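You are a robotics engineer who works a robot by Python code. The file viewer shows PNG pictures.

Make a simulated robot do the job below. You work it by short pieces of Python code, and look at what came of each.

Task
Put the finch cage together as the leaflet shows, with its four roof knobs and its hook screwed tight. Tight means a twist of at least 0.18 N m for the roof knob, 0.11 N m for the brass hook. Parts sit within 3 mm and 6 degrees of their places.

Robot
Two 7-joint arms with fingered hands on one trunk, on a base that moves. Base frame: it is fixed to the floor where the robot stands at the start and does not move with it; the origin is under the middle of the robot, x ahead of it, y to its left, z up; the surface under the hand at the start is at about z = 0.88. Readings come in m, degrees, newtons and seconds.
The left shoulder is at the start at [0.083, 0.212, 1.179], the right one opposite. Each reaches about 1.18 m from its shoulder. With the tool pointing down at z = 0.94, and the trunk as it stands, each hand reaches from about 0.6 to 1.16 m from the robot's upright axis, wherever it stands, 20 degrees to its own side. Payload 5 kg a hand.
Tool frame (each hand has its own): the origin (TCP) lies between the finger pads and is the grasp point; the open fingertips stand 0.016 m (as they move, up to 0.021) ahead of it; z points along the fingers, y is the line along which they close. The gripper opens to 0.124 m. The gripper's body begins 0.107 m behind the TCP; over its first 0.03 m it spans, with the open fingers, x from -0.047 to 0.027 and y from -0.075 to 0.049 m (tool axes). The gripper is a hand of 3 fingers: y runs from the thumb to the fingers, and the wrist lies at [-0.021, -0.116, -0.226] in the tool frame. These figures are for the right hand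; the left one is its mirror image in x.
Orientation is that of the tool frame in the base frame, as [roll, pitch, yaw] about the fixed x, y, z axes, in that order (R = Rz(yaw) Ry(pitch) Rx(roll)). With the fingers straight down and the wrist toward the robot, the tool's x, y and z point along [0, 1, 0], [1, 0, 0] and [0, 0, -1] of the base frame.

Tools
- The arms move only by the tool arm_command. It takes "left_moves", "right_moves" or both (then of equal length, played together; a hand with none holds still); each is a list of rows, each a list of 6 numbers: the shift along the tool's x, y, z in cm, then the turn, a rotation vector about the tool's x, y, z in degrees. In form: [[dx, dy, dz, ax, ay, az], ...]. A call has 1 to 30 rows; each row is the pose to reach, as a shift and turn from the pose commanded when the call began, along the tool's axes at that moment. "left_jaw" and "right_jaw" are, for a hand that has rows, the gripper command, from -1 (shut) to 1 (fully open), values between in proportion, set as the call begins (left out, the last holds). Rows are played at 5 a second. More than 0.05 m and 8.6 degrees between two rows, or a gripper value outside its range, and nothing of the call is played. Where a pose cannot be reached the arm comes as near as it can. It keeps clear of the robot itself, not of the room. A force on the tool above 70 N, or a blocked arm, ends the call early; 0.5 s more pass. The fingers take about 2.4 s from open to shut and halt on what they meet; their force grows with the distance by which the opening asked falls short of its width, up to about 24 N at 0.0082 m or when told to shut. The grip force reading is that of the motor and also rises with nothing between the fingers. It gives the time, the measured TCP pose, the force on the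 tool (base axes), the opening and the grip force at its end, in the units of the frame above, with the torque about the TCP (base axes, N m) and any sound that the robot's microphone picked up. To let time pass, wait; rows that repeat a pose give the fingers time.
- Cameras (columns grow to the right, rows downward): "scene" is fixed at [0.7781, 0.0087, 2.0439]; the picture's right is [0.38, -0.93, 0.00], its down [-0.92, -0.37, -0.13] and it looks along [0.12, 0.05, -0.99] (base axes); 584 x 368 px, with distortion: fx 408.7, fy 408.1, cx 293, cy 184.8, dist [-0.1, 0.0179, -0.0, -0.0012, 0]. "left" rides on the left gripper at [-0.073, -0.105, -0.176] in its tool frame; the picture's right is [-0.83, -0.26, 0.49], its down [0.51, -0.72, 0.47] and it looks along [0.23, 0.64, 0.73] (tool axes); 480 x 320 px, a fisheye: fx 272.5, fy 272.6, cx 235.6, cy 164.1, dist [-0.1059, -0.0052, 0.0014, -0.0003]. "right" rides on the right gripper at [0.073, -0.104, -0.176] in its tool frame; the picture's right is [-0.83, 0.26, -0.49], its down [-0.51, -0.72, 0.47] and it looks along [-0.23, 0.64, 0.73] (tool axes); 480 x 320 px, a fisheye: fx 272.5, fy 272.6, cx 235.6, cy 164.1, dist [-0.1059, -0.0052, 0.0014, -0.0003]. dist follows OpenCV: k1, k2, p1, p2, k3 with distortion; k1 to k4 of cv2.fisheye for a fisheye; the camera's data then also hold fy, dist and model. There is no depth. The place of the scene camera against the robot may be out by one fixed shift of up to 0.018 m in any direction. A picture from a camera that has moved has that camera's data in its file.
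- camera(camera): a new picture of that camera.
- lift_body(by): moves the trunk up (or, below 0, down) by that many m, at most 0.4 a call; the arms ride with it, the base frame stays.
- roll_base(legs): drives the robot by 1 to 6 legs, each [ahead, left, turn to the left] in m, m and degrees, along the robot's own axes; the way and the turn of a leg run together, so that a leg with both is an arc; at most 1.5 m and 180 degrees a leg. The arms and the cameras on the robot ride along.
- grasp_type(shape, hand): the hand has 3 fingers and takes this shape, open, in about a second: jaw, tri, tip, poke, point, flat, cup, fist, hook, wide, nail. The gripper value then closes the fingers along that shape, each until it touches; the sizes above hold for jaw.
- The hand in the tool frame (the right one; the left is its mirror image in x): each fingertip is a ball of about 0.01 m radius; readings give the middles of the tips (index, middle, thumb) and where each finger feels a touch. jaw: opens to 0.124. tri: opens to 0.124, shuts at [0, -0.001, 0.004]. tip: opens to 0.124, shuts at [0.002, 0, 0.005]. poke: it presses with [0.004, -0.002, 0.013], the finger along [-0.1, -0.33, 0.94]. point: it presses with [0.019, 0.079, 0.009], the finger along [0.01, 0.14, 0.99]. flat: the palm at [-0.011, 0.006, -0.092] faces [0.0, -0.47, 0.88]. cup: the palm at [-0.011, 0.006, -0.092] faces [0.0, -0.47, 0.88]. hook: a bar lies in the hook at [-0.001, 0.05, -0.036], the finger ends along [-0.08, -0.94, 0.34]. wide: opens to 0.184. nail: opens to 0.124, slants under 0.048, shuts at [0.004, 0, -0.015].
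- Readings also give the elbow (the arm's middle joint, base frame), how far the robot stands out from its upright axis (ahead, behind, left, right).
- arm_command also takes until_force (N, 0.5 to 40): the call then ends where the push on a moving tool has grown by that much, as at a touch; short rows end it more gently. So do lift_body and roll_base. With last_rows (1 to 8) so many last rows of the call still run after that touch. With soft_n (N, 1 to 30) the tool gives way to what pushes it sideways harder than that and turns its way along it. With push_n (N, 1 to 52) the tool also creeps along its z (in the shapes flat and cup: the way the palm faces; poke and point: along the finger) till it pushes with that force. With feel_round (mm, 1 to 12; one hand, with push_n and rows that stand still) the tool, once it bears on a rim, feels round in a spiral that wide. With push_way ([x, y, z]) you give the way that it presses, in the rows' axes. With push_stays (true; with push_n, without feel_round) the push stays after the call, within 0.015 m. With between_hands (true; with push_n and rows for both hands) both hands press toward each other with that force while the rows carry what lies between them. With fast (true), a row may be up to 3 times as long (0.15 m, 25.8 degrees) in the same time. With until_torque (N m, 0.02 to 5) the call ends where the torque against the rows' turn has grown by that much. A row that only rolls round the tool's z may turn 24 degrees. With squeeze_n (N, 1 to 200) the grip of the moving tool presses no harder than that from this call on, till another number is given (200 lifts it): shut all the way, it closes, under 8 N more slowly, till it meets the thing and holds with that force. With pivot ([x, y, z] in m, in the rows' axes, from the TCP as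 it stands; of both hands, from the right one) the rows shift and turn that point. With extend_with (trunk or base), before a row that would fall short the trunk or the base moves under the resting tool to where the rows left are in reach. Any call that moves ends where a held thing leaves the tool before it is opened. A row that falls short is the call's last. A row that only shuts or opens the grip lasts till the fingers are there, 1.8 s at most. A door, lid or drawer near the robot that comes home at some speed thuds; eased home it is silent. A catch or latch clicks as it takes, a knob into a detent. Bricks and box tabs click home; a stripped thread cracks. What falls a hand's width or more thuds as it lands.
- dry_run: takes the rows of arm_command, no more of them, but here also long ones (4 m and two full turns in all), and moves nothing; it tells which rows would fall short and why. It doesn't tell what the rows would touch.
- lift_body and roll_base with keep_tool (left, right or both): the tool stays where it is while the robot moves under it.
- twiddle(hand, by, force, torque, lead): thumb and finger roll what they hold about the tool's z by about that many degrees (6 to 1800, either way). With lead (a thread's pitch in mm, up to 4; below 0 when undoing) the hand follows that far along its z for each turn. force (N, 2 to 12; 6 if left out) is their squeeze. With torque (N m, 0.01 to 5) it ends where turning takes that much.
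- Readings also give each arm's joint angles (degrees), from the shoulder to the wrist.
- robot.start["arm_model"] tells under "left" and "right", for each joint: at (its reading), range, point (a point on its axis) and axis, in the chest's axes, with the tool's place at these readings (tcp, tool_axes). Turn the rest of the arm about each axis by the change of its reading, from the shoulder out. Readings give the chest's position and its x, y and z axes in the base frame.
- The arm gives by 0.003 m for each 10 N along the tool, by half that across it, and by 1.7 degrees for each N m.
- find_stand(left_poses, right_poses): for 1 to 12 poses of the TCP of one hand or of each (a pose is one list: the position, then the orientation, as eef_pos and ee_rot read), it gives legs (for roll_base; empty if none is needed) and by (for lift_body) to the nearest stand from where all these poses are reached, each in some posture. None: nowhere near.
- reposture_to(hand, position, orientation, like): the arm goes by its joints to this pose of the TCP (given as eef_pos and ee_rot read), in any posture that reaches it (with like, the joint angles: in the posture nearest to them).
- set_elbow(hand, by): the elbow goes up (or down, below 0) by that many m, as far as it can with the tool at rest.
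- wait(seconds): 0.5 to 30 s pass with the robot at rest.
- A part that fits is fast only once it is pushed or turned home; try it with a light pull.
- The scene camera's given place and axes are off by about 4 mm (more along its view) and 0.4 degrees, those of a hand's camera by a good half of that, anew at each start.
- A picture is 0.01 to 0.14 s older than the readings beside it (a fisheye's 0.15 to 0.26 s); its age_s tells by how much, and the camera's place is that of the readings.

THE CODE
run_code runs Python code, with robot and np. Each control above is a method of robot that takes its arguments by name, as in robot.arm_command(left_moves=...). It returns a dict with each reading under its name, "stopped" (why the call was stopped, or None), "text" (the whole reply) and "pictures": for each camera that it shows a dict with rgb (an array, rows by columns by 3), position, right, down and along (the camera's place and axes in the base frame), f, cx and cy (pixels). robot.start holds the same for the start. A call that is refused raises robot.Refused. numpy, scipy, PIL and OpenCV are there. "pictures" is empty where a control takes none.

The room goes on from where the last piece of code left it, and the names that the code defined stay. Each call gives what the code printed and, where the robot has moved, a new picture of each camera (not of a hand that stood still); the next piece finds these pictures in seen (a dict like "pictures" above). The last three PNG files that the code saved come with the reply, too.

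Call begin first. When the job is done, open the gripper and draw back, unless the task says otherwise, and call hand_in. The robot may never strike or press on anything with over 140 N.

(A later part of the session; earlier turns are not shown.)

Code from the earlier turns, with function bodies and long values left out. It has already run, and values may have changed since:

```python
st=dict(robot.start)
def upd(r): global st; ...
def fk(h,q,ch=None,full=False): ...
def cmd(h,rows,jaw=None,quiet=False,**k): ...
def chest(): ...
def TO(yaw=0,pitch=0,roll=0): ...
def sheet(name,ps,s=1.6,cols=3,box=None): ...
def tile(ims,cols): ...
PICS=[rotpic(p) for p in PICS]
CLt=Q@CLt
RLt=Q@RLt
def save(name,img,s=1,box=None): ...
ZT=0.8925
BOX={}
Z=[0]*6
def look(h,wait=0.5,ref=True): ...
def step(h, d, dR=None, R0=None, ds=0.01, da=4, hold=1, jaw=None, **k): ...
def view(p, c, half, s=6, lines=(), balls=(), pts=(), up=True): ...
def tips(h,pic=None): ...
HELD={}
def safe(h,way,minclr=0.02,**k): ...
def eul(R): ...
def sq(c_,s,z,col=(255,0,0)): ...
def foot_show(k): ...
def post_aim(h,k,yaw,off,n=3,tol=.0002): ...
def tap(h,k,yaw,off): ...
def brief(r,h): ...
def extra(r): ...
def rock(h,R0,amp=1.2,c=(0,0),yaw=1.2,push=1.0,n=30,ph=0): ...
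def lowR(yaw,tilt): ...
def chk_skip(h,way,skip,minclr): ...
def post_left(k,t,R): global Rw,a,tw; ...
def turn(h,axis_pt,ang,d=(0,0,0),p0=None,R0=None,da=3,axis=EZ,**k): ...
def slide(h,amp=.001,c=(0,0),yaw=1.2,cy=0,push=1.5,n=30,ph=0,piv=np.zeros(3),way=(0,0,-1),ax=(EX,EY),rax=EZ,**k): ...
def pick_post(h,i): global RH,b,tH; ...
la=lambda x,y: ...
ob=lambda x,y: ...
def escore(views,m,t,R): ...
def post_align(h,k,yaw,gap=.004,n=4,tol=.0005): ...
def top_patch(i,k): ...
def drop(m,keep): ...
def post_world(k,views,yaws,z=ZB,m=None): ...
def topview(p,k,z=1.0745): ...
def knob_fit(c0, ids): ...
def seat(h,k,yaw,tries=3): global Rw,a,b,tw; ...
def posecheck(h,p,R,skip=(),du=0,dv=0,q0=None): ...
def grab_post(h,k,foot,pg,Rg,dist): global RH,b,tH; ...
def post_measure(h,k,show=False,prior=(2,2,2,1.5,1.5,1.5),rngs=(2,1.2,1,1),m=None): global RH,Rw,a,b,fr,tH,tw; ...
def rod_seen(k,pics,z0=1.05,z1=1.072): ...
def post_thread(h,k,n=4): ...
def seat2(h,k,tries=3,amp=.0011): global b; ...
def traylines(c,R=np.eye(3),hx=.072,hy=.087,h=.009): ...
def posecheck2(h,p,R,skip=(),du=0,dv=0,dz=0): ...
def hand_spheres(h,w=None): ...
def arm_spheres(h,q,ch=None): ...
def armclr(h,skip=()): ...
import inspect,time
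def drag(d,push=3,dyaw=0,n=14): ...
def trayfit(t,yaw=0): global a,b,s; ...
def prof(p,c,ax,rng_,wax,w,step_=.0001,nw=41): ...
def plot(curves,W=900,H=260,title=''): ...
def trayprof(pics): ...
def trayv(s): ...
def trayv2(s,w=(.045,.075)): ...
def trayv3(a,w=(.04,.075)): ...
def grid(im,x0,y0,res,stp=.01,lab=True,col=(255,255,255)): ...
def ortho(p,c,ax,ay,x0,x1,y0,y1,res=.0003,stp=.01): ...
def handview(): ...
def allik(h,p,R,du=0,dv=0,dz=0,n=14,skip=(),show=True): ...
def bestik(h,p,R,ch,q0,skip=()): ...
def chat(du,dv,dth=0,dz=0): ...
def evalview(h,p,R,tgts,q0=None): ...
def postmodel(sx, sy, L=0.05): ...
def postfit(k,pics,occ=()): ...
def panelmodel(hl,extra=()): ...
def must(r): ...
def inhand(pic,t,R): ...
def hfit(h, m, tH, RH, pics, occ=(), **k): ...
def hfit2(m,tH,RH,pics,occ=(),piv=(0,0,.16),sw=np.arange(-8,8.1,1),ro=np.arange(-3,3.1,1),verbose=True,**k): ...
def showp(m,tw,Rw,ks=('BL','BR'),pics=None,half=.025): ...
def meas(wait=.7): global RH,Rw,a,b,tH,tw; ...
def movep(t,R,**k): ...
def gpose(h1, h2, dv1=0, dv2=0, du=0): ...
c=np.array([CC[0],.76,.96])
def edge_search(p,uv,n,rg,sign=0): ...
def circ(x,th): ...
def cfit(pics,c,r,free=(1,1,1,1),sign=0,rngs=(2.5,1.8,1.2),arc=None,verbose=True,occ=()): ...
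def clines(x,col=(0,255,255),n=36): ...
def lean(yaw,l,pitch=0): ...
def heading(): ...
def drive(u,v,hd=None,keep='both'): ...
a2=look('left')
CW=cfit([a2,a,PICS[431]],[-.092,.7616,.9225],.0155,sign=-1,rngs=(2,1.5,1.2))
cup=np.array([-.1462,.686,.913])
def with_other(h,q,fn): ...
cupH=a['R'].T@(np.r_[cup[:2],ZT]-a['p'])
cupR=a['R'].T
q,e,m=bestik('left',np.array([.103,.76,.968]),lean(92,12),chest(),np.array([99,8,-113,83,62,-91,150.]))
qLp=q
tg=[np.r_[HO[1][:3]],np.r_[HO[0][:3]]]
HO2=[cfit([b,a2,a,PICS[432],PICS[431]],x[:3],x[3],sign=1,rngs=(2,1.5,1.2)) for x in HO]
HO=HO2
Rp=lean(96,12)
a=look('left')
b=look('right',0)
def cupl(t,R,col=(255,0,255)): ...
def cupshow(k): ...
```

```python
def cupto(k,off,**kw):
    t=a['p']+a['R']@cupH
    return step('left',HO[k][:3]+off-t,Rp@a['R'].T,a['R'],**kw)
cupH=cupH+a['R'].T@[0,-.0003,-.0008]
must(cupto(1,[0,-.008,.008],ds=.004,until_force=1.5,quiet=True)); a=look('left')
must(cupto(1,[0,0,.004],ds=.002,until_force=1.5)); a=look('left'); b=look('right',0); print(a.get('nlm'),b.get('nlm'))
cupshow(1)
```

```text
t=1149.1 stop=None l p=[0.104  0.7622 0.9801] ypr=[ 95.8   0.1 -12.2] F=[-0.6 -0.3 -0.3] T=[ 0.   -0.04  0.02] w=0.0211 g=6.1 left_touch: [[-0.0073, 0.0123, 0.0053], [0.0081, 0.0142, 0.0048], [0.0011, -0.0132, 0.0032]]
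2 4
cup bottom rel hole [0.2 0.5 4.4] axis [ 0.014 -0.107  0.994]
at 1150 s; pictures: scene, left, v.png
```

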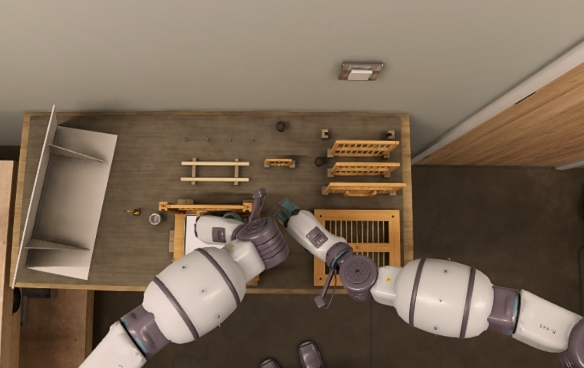

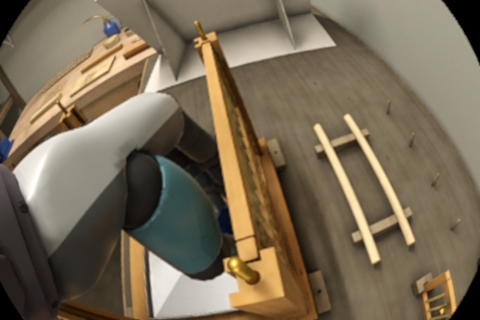

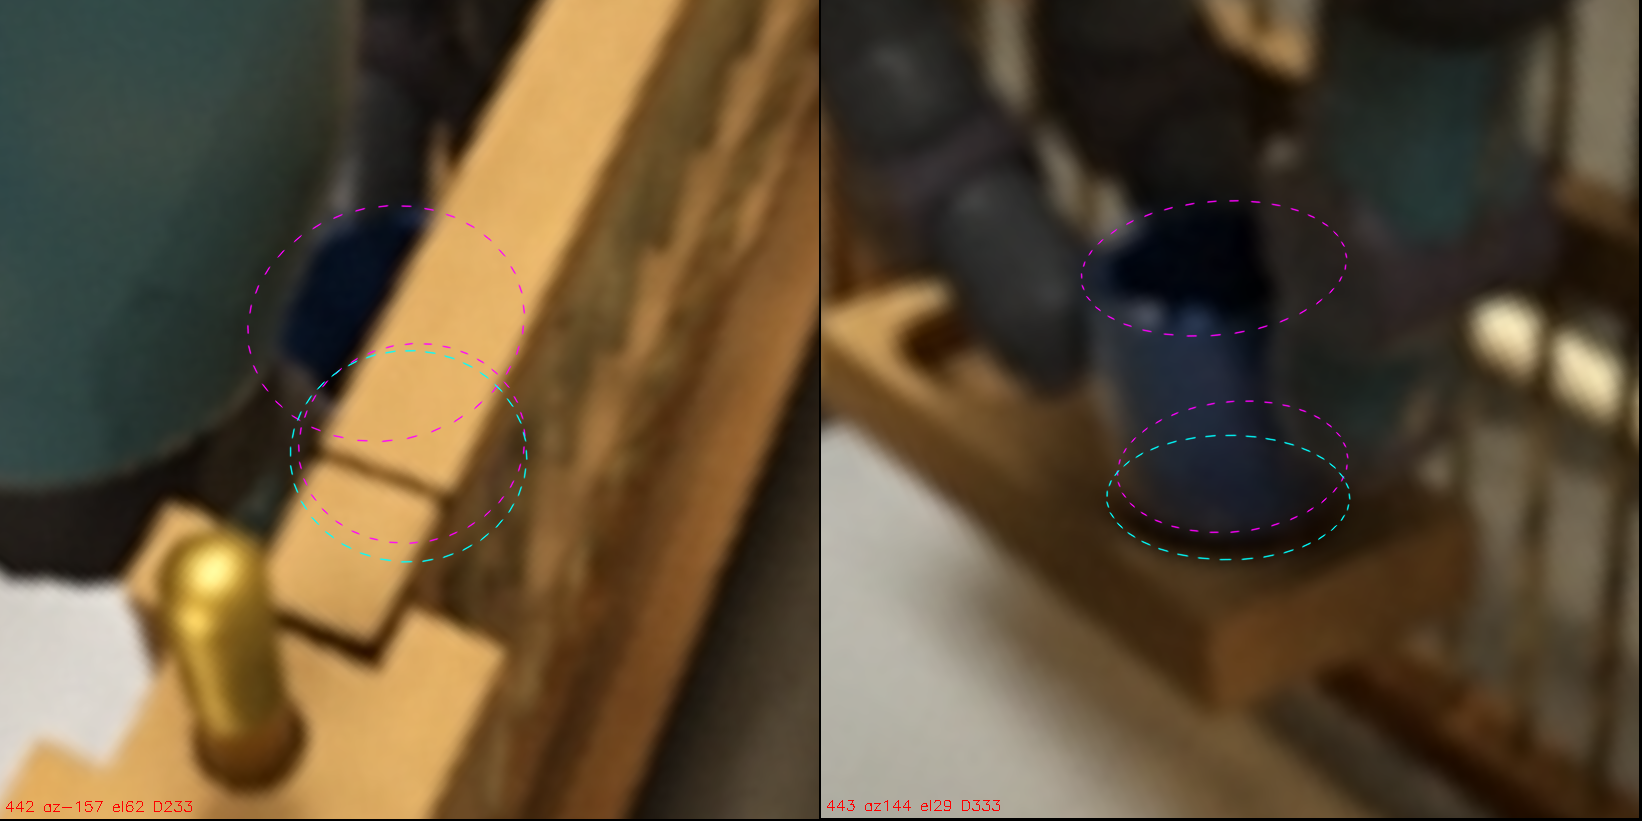

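```python
r=step('left',[0,0,-.013],ds=.001,until_force=1.5); a=look('left'); b=look('right',0); cupshow(1)
```

```text
t=1153.0 stop=TOUCH row 14  l p=[0.1034 0.762  0.9687] ypr=[ 95.9   0.1 -11.7] F=[ 1.  -1.1  0. ] T=[ 0.01 -0.    0.  ] w=0.0204 g=6.3 left_touch: [[-0.0082, 0.0124, 0.0051], [0.0077, 0.0149, 0.0068], [0.0015, -0.0136, 0.0031]]
cup bottom rel hole [-0.3  0.1 -7.3] axis [ 0.014 -0.098  0.995]
at 1154 s; pictures: scene, left, v.png
```

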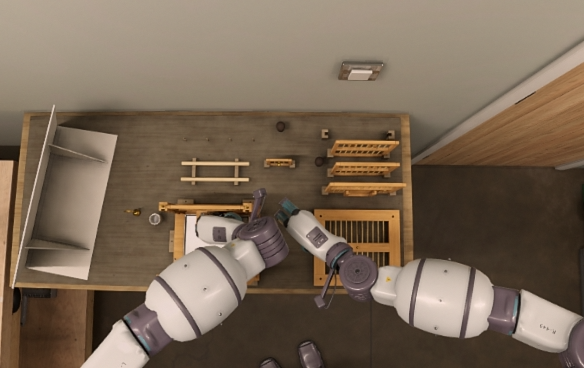

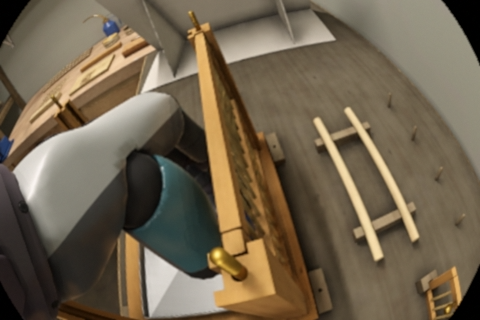

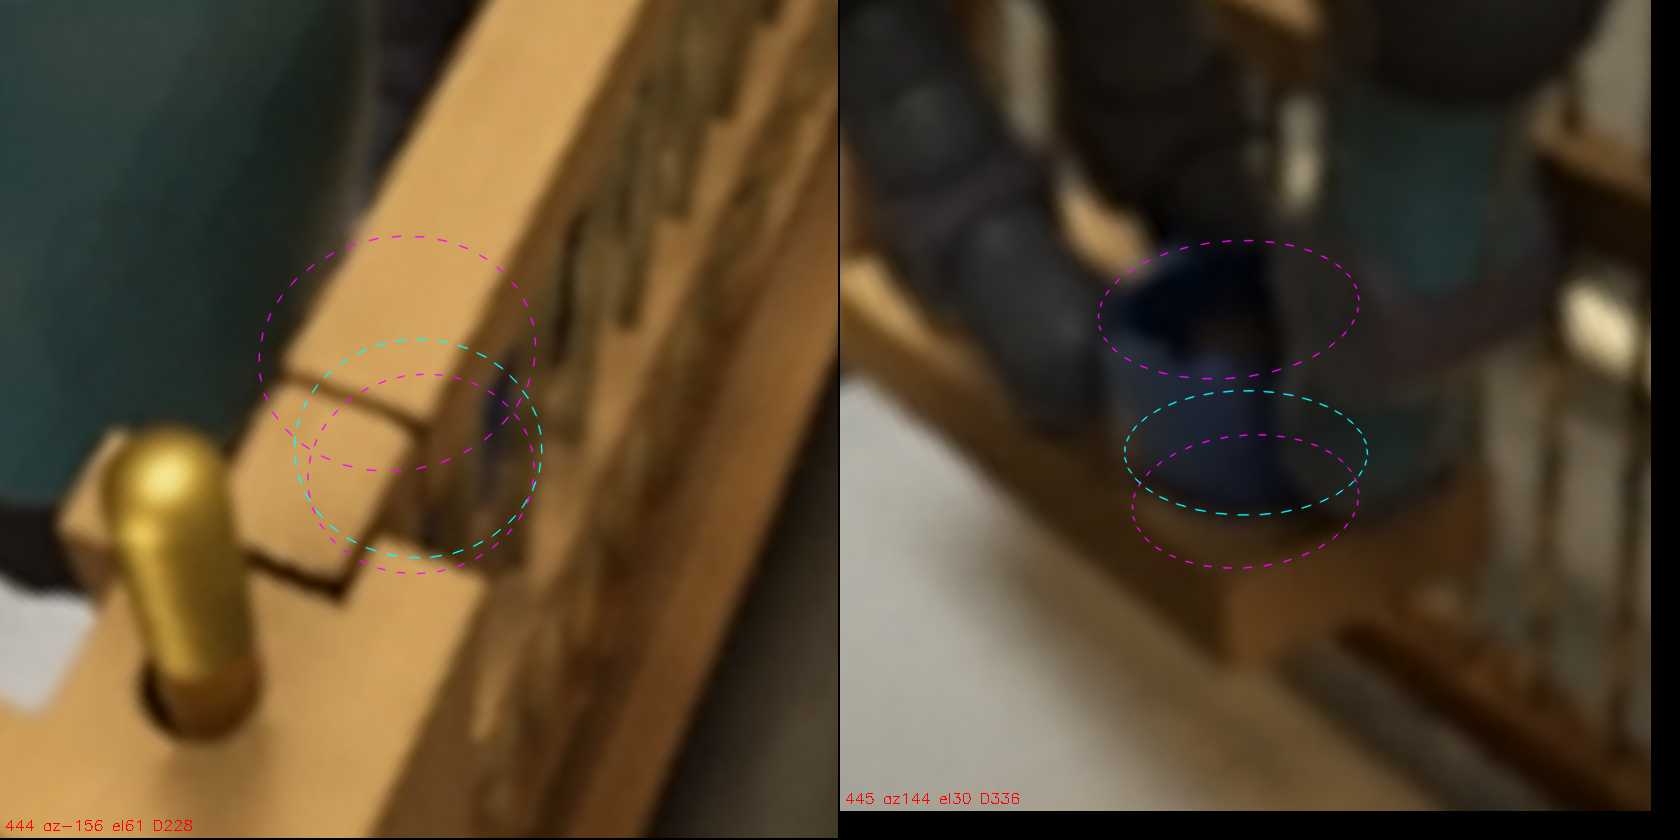

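```python
r=cmd('left',[Z]*6,jaw=-.47); HELD.pop('left')
must(step('left',[0,-.003,.018],ds=.003,until_force=2,quiet=True))
must(step('left',[0,-.02,.03],ds=.006,quiet=True))
a=look('left'); b=look('right',0)
x=cfit([a,b],HO[1][:3]+[0,0,.021],.0157,free=(1,1,1,0)); print((x[:3]-HO[1][:3])*1000)
Ls=cupl(HO[1][:3]-[0,0,.008],np.eye(3)); c_=HO[1][:3]+[0,0,.01]
save('v.png',tile([view(a,c_,.05,7,Ls),view(b,c_,.05,10,Ls)],2))
```

```text
t=1155.7 stop=None l p=[0.1033 0.7622 0.9687] ypr=[ 95.9   0.1 -11.7] F=[-0.4  0.4  0. ] T=[ 0.01  0.03 -0.02] w=0.0328 g=0.2 left_mean force: [0.08, -0.15, 0.13] | right_mean force: [-0.02, 0.14, -0.01]
cfit [0.1056 0.7624 0.9691 0.0157] n [27, 25] med 0.32
[ 2.2913 -0.8051 20.5227]
at 1160 s; pictures: scene, left, v.png
```

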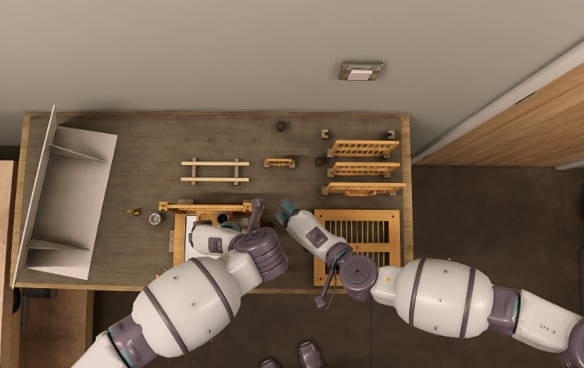

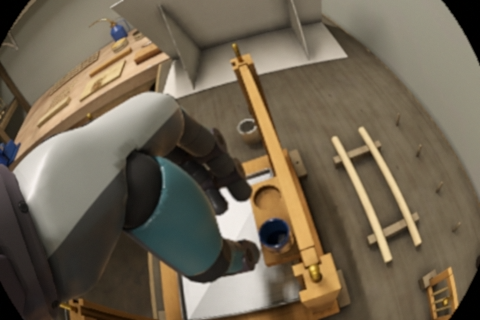

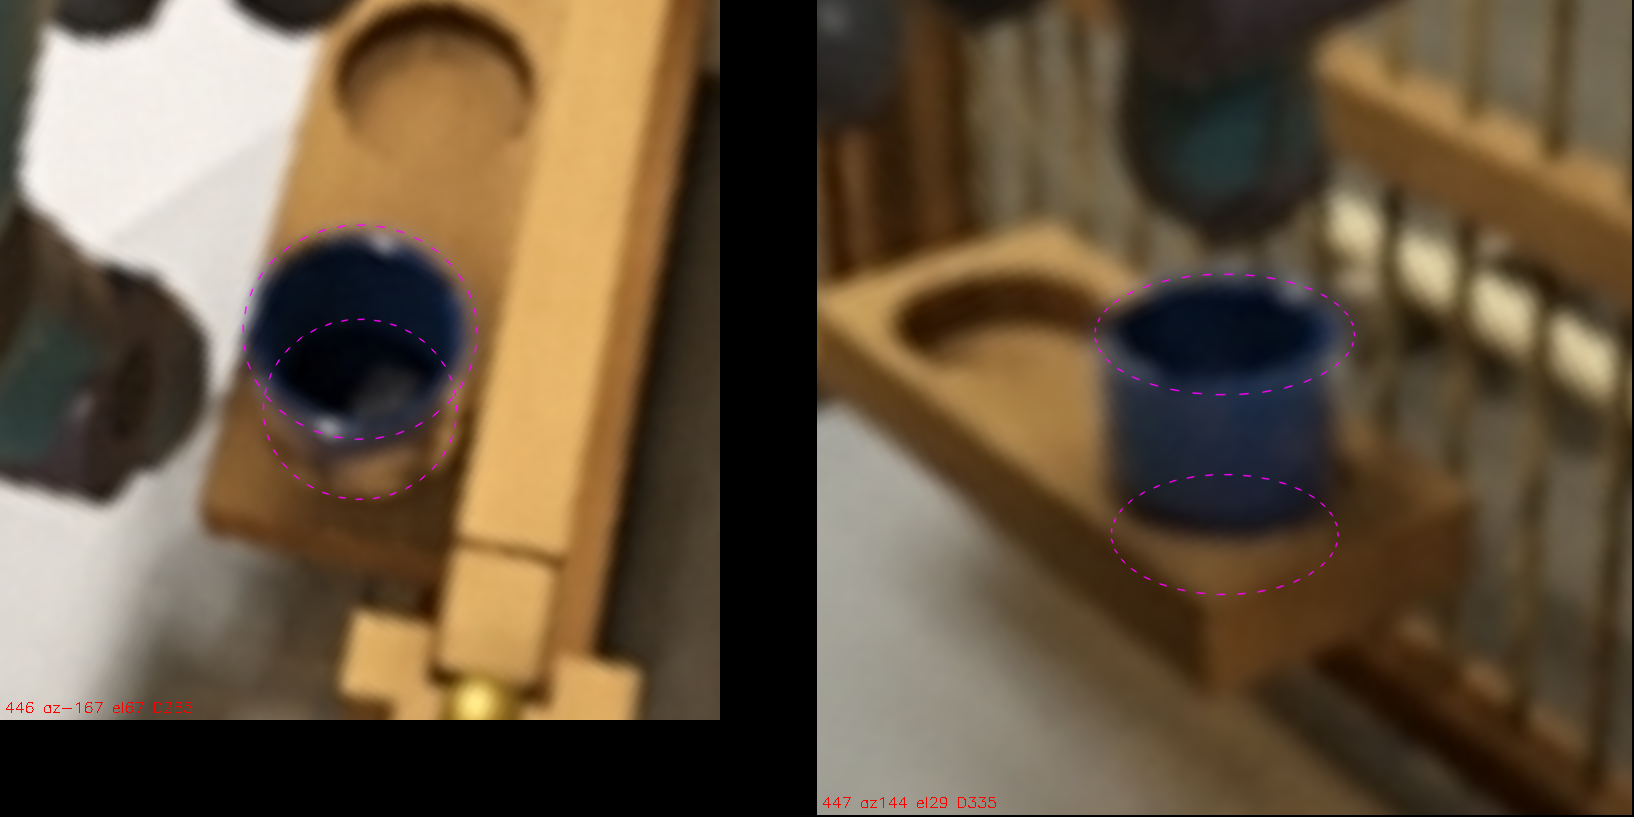

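```python
BOX['cupB']=(HO[1][:3]+[-.016,-.016,0],HO[1][:3]+[.016,.016,.022]); BOX.pop('white')
must(safe('left',[(np.array([.10,.72,1.15]),Rp),(np.array([-.03,.71,1.15]),lean(45,8))],minclr=.012,jaw=-.3,quiet=True))
Rg=lean(8,6)
must(safe('left',[(np.array([-.092,.755,1.13]),Rg),(np.array([-.092,.759,.962]),Rg)],minclr=.008,ds=.02))
a=look('left'); b=look('right',0); print(a.get('nlm'),st['left_fingertips'])
CW=cfit([a,b,a2],CW[:3],.0156,sign=-1,rngs=(2,1.5,1.2))
posecheck2('left',np.array([-.092,.7617,.919]),Rg)
save('v.png',tile([view(p,CW[:3],.07,k,clines(CW),tips('left',a)) for p,k in((a,5),(b,10))],2))
```

```text
t=1166.8 stop=None l p=[-0.0919  0.7589  0.9629] ypr=[ 7.95 -0.3  -6.  ] F=[ 0.3 -0.6  0.6] T=[ 0.    0.03 -0.01] w=0.0427 g=0.1 
   clr plan (np.float64(0.012), 1) now (np.float64(0.012), 1) q [100.5, 32.6, -115.9, 86.6, 63.5, -35.0, 57.8]
1 [[-0.0137, 0.032, 0.0054], [0.0126, 0.0305, 0.0052], [-0.0002, -0.0329, 0.0043]]
cfit [-0.0918  0.7616  0.9215  0.0156] n [23, 31, 48] med 0.12
left [-0.092  0.762  0.919] [ 8.  0. -6.] 0 0 [ 73.  34. -78.  84.  51. -51.  41.] e0 clr 0.006@5 [  96.   32. -115.   84.   60.  -33.   59.] e0 clr 0.006@5
at 1167 s; pictures: scene, left, v.png
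```

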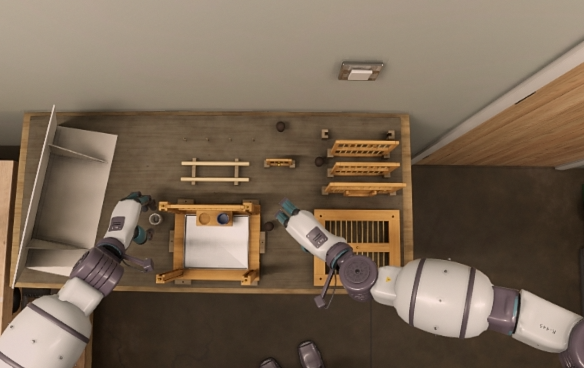

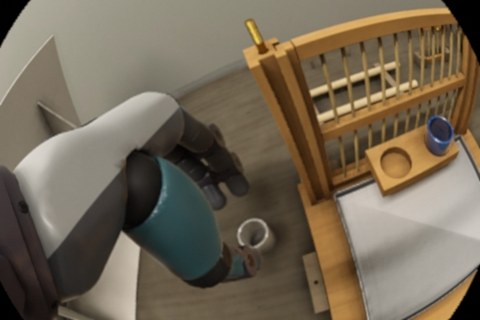

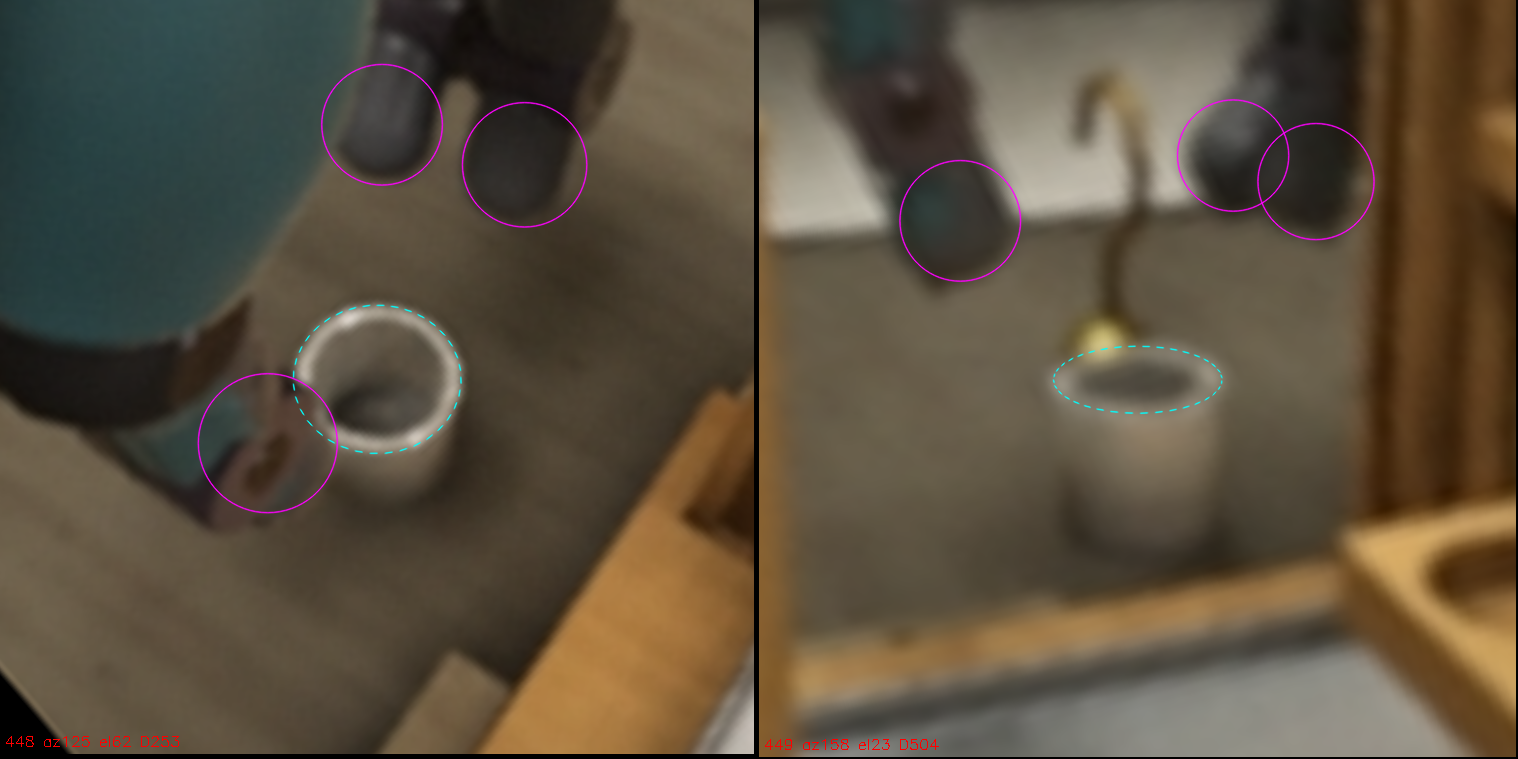

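```python
Rg=lean(4,4); cup=np.array([CW[0],CW[1],.9145])
must(step('left',cup-Rg@[0,0,.0045]+[0,0,.02]-a['p'],Rg@a['R'].T,a['R'],ds=.005,da=2,until_force=1.5))
a=look('left'); must(step('left',cup-Rg@[0,0,.0045]-a['p'],Rg@a['R'].T,a['R'],ds=.003,until_force=1.5))
r=cmd('left',[Z]*8,jaw=-1,squeeze_n=6); print(st['left_fingertips'])
a=look('left',0); b=look('right',0)
x=cfit([a,b],CW[:3],.0156,sign=-1,free=(1,1,1,0),rngs=(2,1.5,1.2))
cupH=a['R'].T@(np.r_[CW[:2],ZT]-a['p']); cupR=a['R'].T; print(cupH)
save('v.png',tile([view(p,CW[:3],.07,k,clines(CW),tips('left',a)) for p,k in((a,5),(b,10))],2))
```

```text
t=1168.8 stop=None l p=[-0.0922  0.7617  0.9375] ypr=[ 4.07 -0.1  -3.9 ] F=[ 0.2 -0.7  0.2] T=[ 0.03  0.01 -0.01] w=0.0427 g=0.2 
t=1171.3 stop=None l p=[-0.0931  0.7606  0.9205] ypr=[ 4.08  0.   -3.9 ] F=[-0.   0.4  0.5] T=[-0.02  0.02  0.01] w=0.0427 g=0.0 
t=1174.1 stop=None l p=[-0.0932  0.7606  0.9206] ypr=[ 4.08  0.   -3.8 ] F=[ 0.4 -0.1  1.6] T=[ 0.05 -0.02 -0.01] w=0.0224 g=5.8 left_mean force: [-0.05, -0.07, 0.44] | left_touch: [[-0.0092, 0.0139, 0.0047], [0.0079, 0.0138, 0.0047], [0.0002, -0.0134, 0.0043]] | right_mean force: [-0.09, 0.08, -0.09]
[[-0.0117, 0.0219, 0.0052], [0.0117, 0.0199, 0.0055], [-0.0001, -0.0207, 0.0038]]
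cfit [-0.0915  0.7621  0.9219  0.0156] n [7, 35] med 0.19
[0.0017 0.0004 0.0276]
at 1174 s; pictures: scene, left, v.png
```

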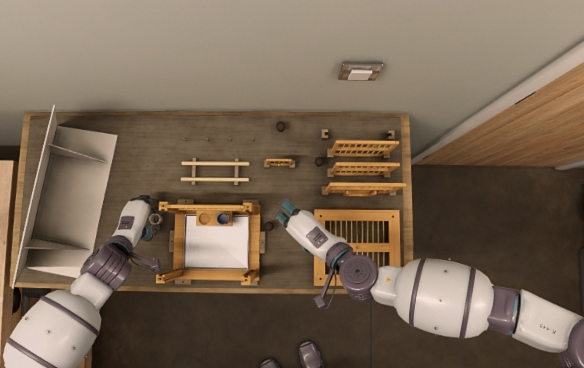

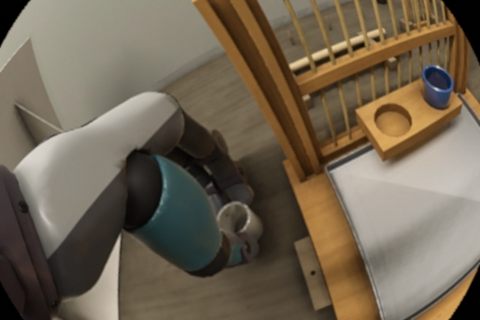

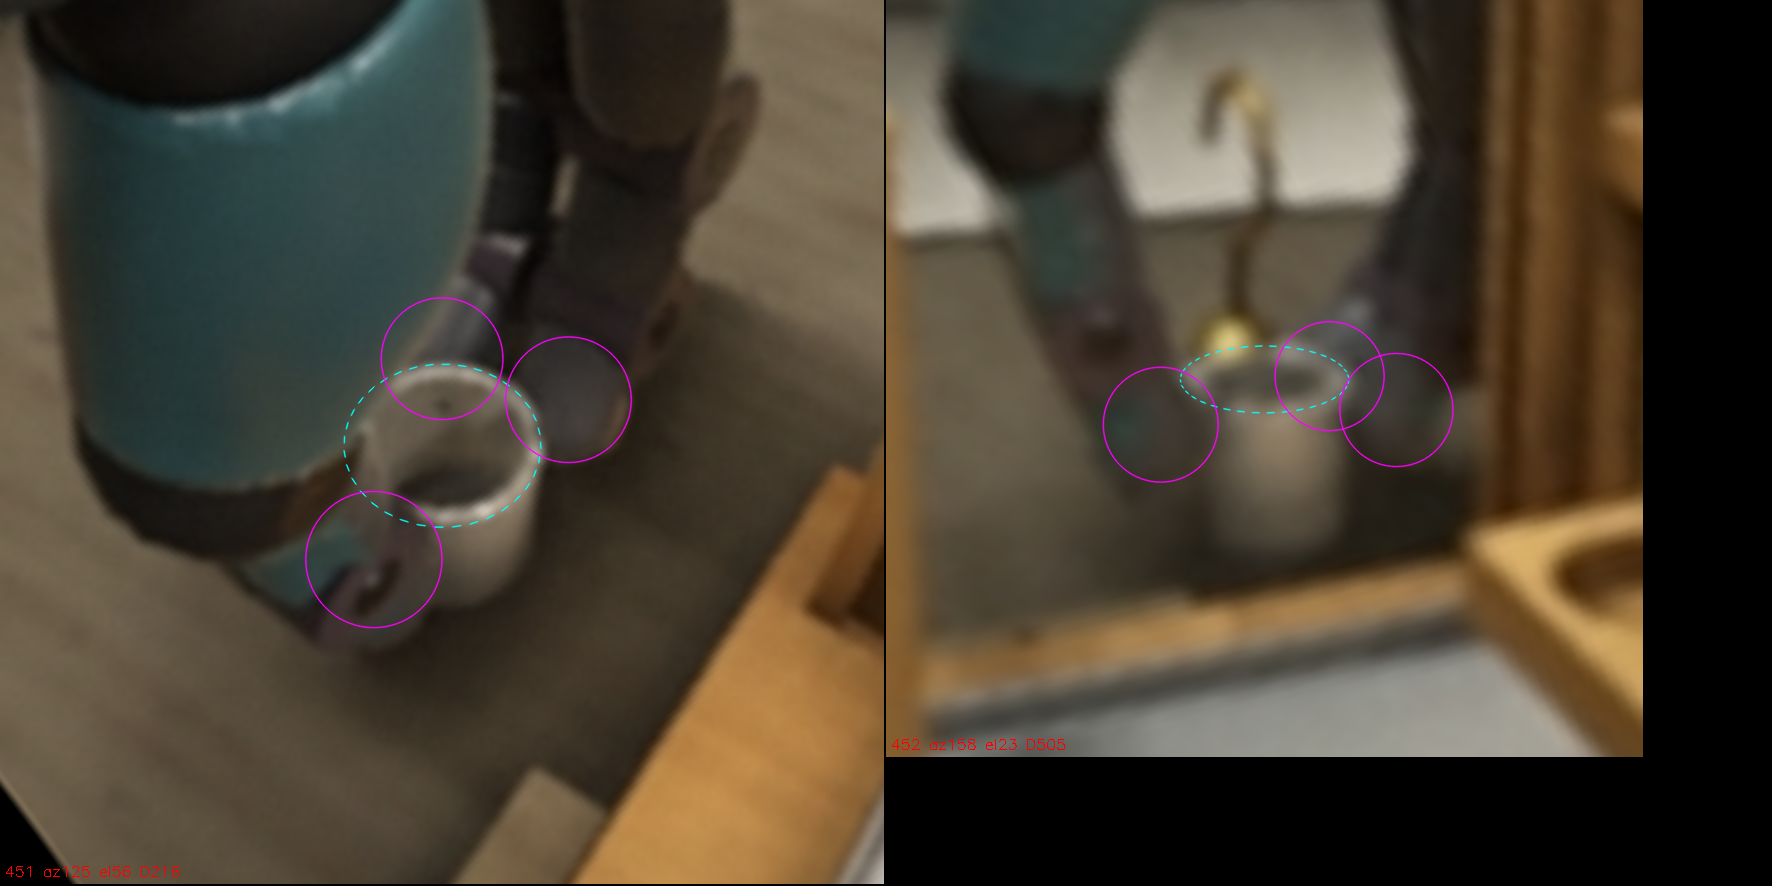

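```python
cupH=cupH+[-.0003,.0005,0.0003]
HELD['left']=(np.array([[0.002,0,.012]]),np.array([.02]))
must(step('left',[0,-.002,.06],ds=.01,quiet=True))
Rp=lean(95,11,-3)
must(safe('left',[(np.array([-.09,.75,1.15]),lean(8,5)),(np.array([-.03,.71,1.15]),lean(45,8))],minclr=.008,ds=.025,quiet=True))
must(safe('left',[(np.array([.055,.72,1.15]),Rp),(np.array([.051,.735,1.0]),Rp)],minclr=.012,ds=.02,da=5))
a=look('left'); b=look('right',0); print(a.get('nlm'),b.get('nlm'))
HO[0]=cfit([a,b],HO[0][:3],HO[0][3],sign=1,rngs=(2,1.5,1.2),free=(1,1,0,0))
cupshow(0)
```

```text
t=1183.4 stop=None l p=[0.0515 0.7337 0.999 ] ypr=[ 94.84  -2.85 -10.71] F=[ 0.8  0.1 -1.3] T=[-0.03  0.01  0.  ] w=0.0203 g=6.7 left_touch: [[-0.0087, 0.0141, 0.0047], [0.0092, 0.0136, 0.0051], [0.0014, -0.0134, 0.0031]]
   clr plan (np.float64(0.021), 2) now (np.float64(0.02), 2) q [103.5, 9.3, -114.6, 87.9, 69.9, -91.5, 155.0]
1 4
cfit [0.0514 0.7634 0.9486 0.0152] n [48, 34] med 0.2
cup bottom rel hole [ -0.1 -27.2  22.1] axis [-0.039 -0.123  0.992]
at 1184 s; pictures: scene, left, v.png
```

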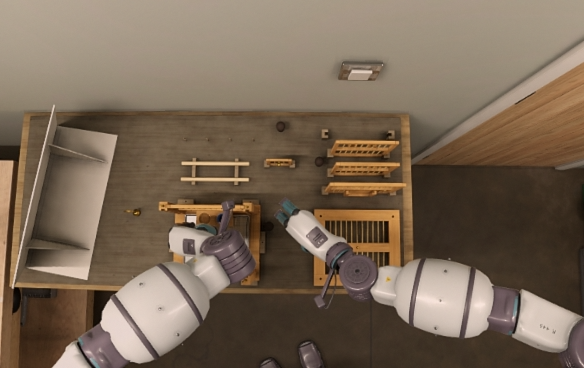

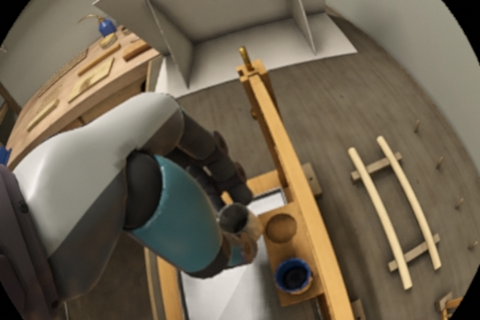

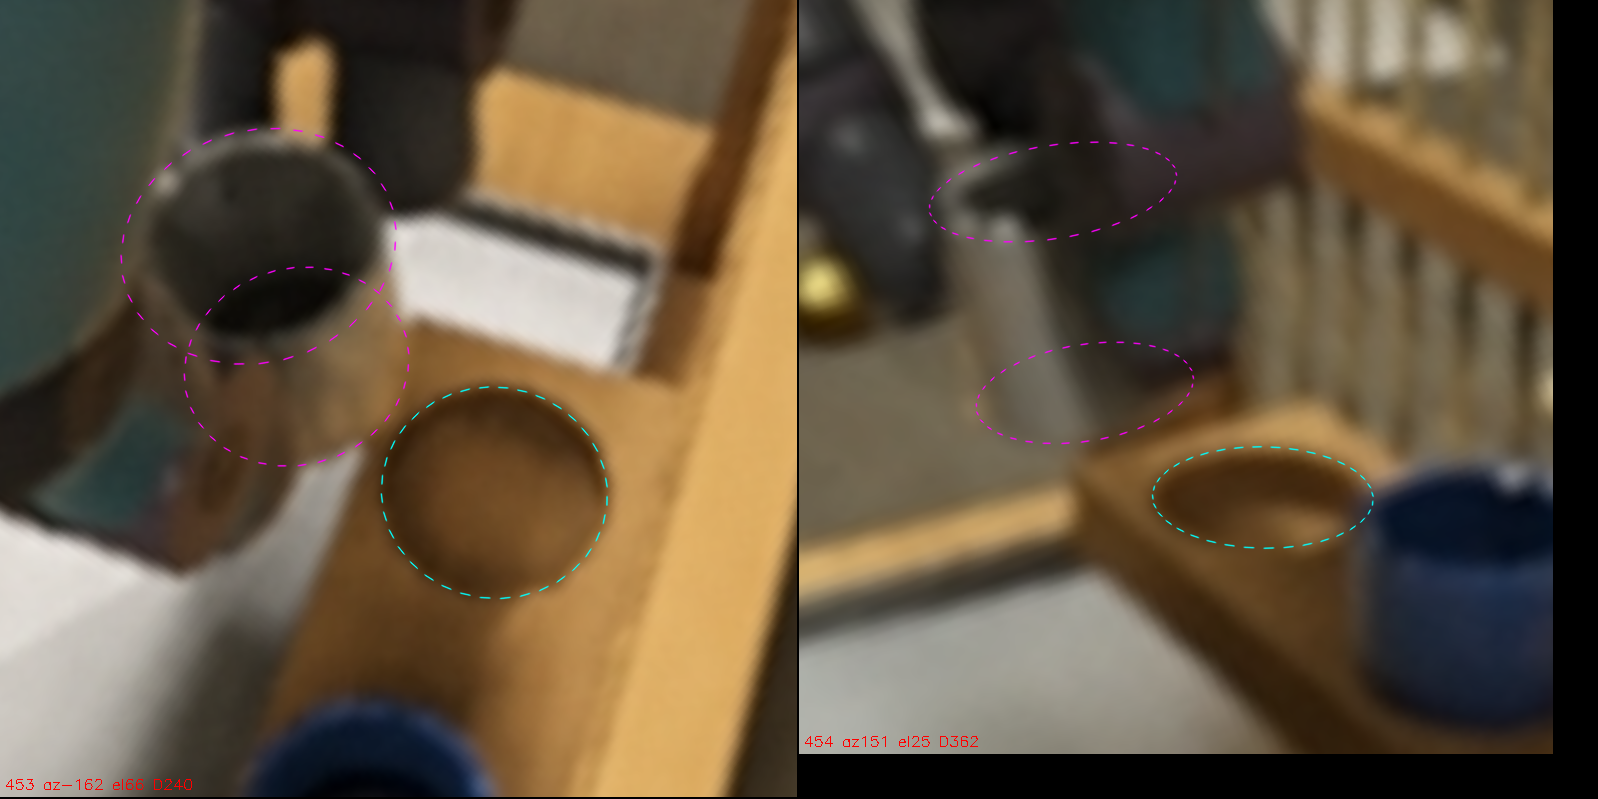

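```python
must(cupto(0,[0,-.008,.010],ds=.004,until_force=1.5,quiet=True)); a=look('left')
must(cupto(0,[0,0,.005],ds=.002,until_force=1.5)); a=look('left'); b=look('right',0); t_,R_=cupshow(0)
e=t_-HO[0][:3]
r=step('left',[-e[0],-e[1],-.0055-e[2]],ds=.001,until_force=1.5); a=look('left'); b=look('right',0); cupshow(0)
```

```text
t=1187.4 stop=None l p=[0.0521 0.7599 0.98  ] ypr=[ 95.04  -3.24 -11.12] F=[-0.6  0.1 -0.8] T=[-0.02 -0.03  0.  ] w=0.0212 g=6.2 left_touch: [[-0.0099, 0.0134, 0.0039], [0.0092, 0.0127, 0.0046], [0.0003, -0.013, 0.0044]]
cup bottom rel hole [0.3 0.2 4.5] axis [-0.043 -0.131  0.99 ]
t=1190.5 stop=None l p=[0.0521 0.7593 0.9715] ypr=[ 95.04  -3.24 -11.12] F=[ 0.1 -0.4 -0.2] T=[ 0.01  0.03 -0.03] w=0.0212 g=6.2 left_touch: [[-0.0089, 0.0136, 0.004], [0.0089, 0.0139, 0.0047], [0.0003, -0.0129, 0.0039]]
cup bottom rel hole [ 0.5  0.2 -4.7] axis [-0.043 -0.13   0.991]
at 1191 s; pictures: scene, left, v.png
```

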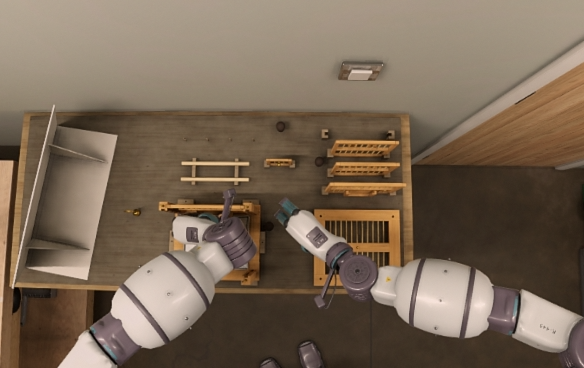

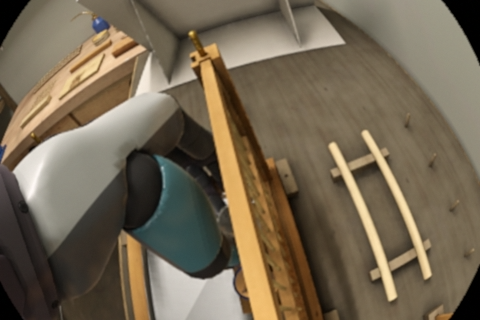

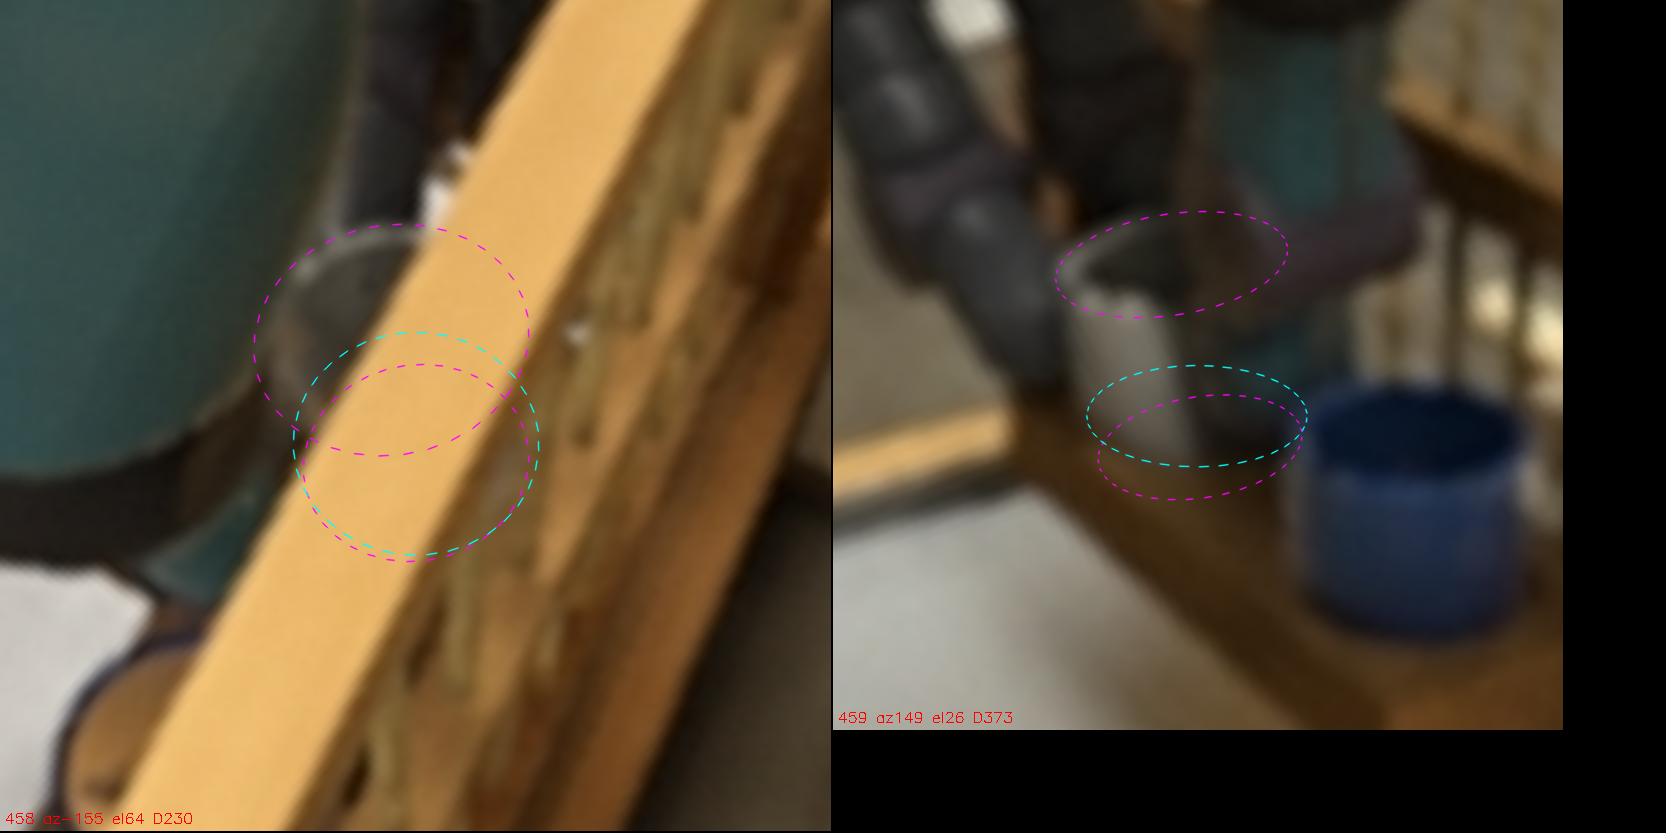

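```python
r=cmd('left',[Z]*6,jaw=-.535); HELD.pop('left'); print(st['left_fingertips'])
must(step('left',[0,-.001,.016],ds=.002,until_force=2,quiet=True))
must(step('left',[0,-.025,.04],ds=.006,quiet=True))
a=look('left'); b=look('right',0)
x=cfit([a,b],HO[0][:3]+[0,0,.021],.0156,free=(1,1,1,0),sign=-1); print((x[:3]-HO[0][:3])*1000)
Ls=cupl(HO[1][:3]-[0,0,.008],np.eye(3))+cupl(HO[0][:3]-[0,0,.008],np.eye(3)); c_=(HO[0][:3]+HO[1][:3])/2+[0,0,.01]
save('v.png',tile([view(a,c_,.06,7,Ls),view(b,c_,.06,10,Ls)],2))
```

```text
t=1193.2 stop=None l p=[0.052  0.7592 0.9717] ypr=[ 95.04  -3.24 -11.12] F=[ 0.3 -0.4  0.2] T=[-0.   -0.01  0.  ] w=0.0277 g=0.1 left_mean force: [-0.2, -0.04, 0.06] | right_mean force: [-0.02, 0.01, -0.17]
[[-0.0124, 0.0241, 0.0047], [0.0125, 0.0242, 0.005], [-0.0003, -0.0247, 0.0036]]
cfit [0.0525 0.7621 0.9699 0.0156] n [30, 34] med 0.2
[ 1.1623 -1.3399 21.2588]
at 1198 s; pictures: scene, left, v.png
```

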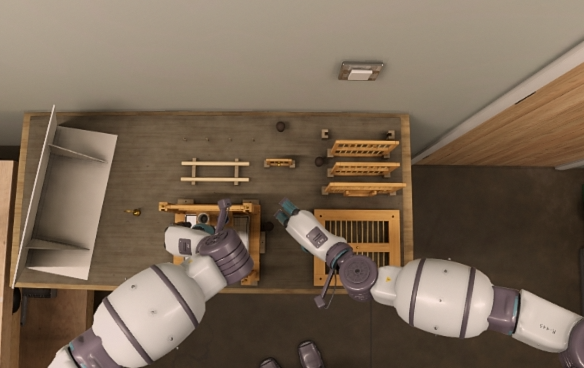

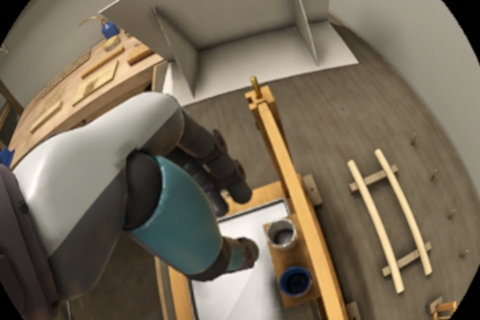

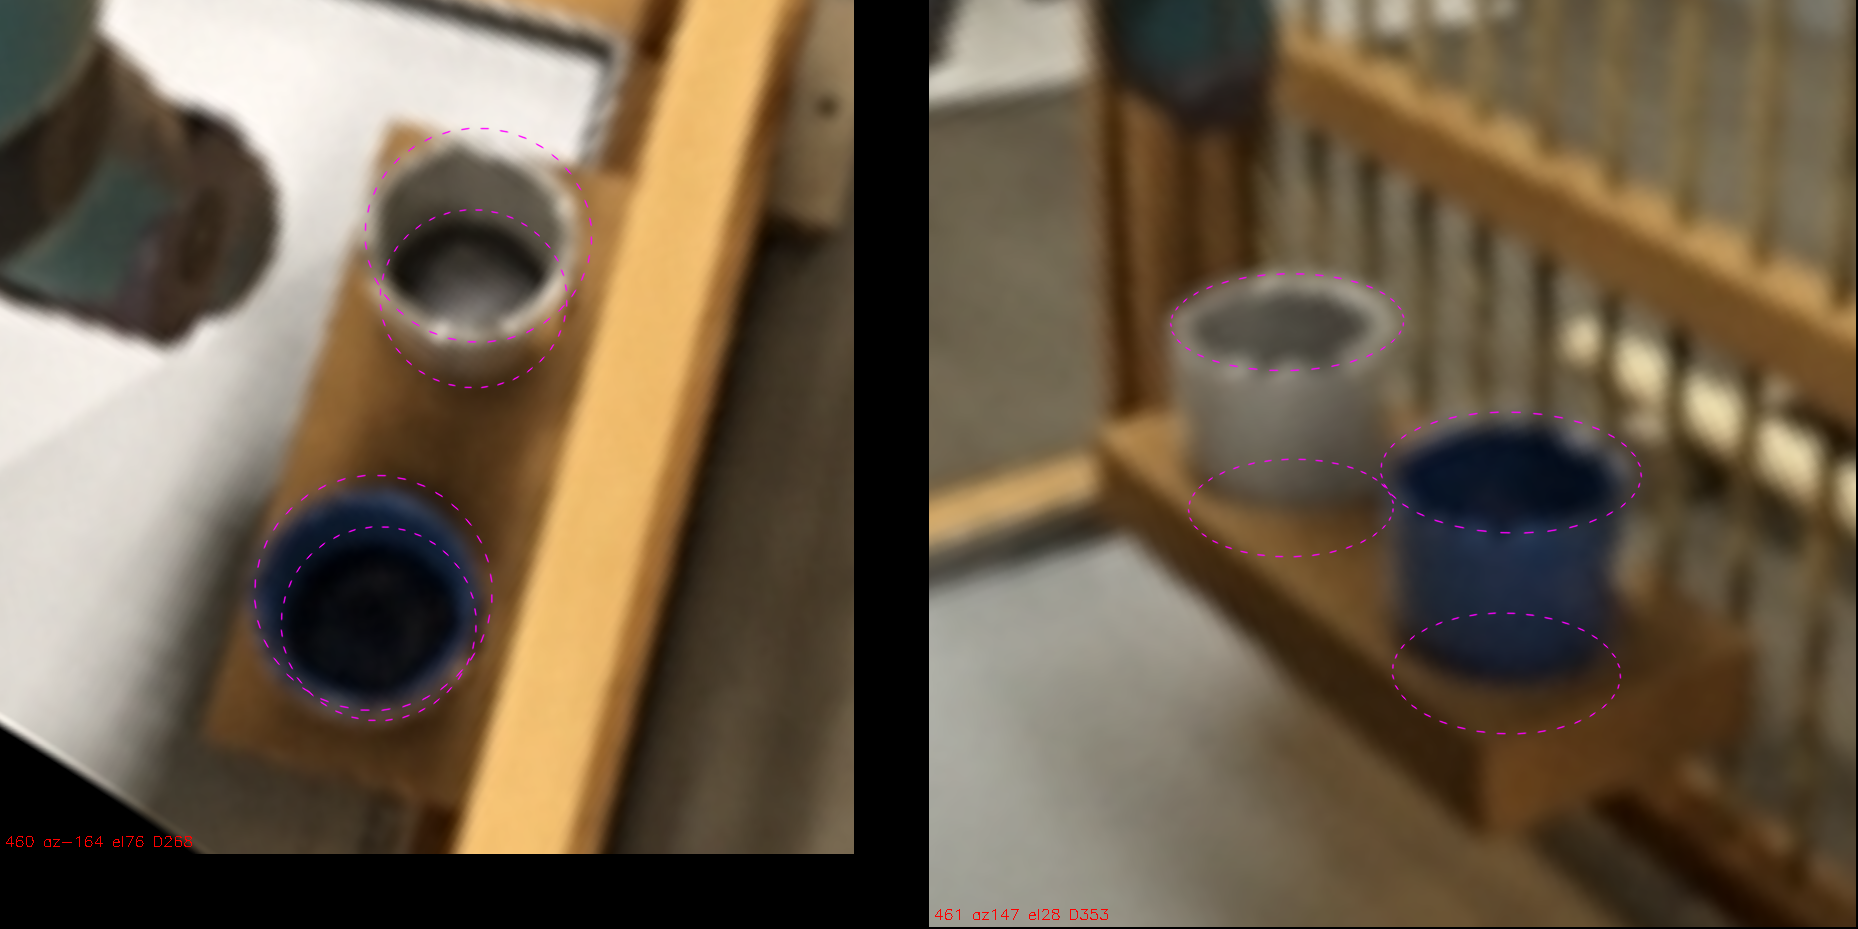

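```python
BOX['cupW']=(HO[0][:3]+[-.016,-.016,0],HO[0][:3]+[.016,.016,.022])
import os,glob
print(os.getcwd(),sorted(glob.glob('*.png')))
print(CLt,RLt)
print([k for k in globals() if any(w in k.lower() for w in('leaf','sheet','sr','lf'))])
print(min(PICS),len(PICS))
n_=RLt[:,2]
for i,p in sorted(PICS.items())[:60]:
    w=p['position']-CLt; print(i,p['cam'],(w@RLt).round(2),end=' | ')
```

```text
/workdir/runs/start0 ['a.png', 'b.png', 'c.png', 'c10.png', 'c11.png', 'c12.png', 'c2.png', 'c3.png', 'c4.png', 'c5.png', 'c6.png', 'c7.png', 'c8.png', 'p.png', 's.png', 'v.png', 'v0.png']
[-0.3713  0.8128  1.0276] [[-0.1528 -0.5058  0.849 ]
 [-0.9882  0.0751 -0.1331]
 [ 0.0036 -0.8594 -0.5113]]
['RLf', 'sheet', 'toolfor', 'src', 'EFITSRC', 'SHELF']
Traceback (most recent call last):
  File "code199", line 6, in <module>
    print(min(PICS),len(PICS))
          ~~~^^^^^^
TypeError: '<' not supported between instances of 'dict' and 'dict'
at 1198 s; pictures: none, as the robot has not moved
```

```python
print(type(PICS),len(PICS),type(sheet))
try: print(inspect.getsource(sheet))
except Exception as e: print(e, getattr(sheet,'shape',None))
from PIL import Image
for f in sorted(glob.glob('c*.png')): print(f,Image.open(f).size,end='; ')
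for i,p in enumerate(PICS[:80]):
    w=(p['position']-CLt)@RLt
    if w[2]<-.05: print(i,p['cam'],w.round(2),end=' | ')
```

```text
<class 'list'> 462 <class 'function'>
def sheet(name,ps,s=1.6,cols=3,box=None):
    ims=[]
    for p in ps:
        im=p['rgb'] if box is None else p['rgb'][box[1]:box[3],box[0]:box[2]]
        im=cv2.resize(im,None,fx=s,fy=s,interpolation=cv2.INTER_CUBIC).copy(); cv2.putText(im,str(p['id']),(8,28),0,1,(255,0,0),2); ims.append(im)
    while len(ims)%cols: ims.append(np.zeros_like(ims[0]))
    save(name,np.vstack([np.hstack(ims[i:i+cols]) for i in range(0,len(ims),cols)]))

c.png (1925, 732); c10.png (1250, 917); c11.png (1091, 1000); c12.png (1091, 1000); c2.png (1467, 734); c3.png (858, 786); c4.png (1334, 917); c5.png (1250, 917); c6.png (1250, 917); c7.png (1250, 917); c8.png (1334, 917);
at 1198 s; pictures: none, as the robot has not moved
```

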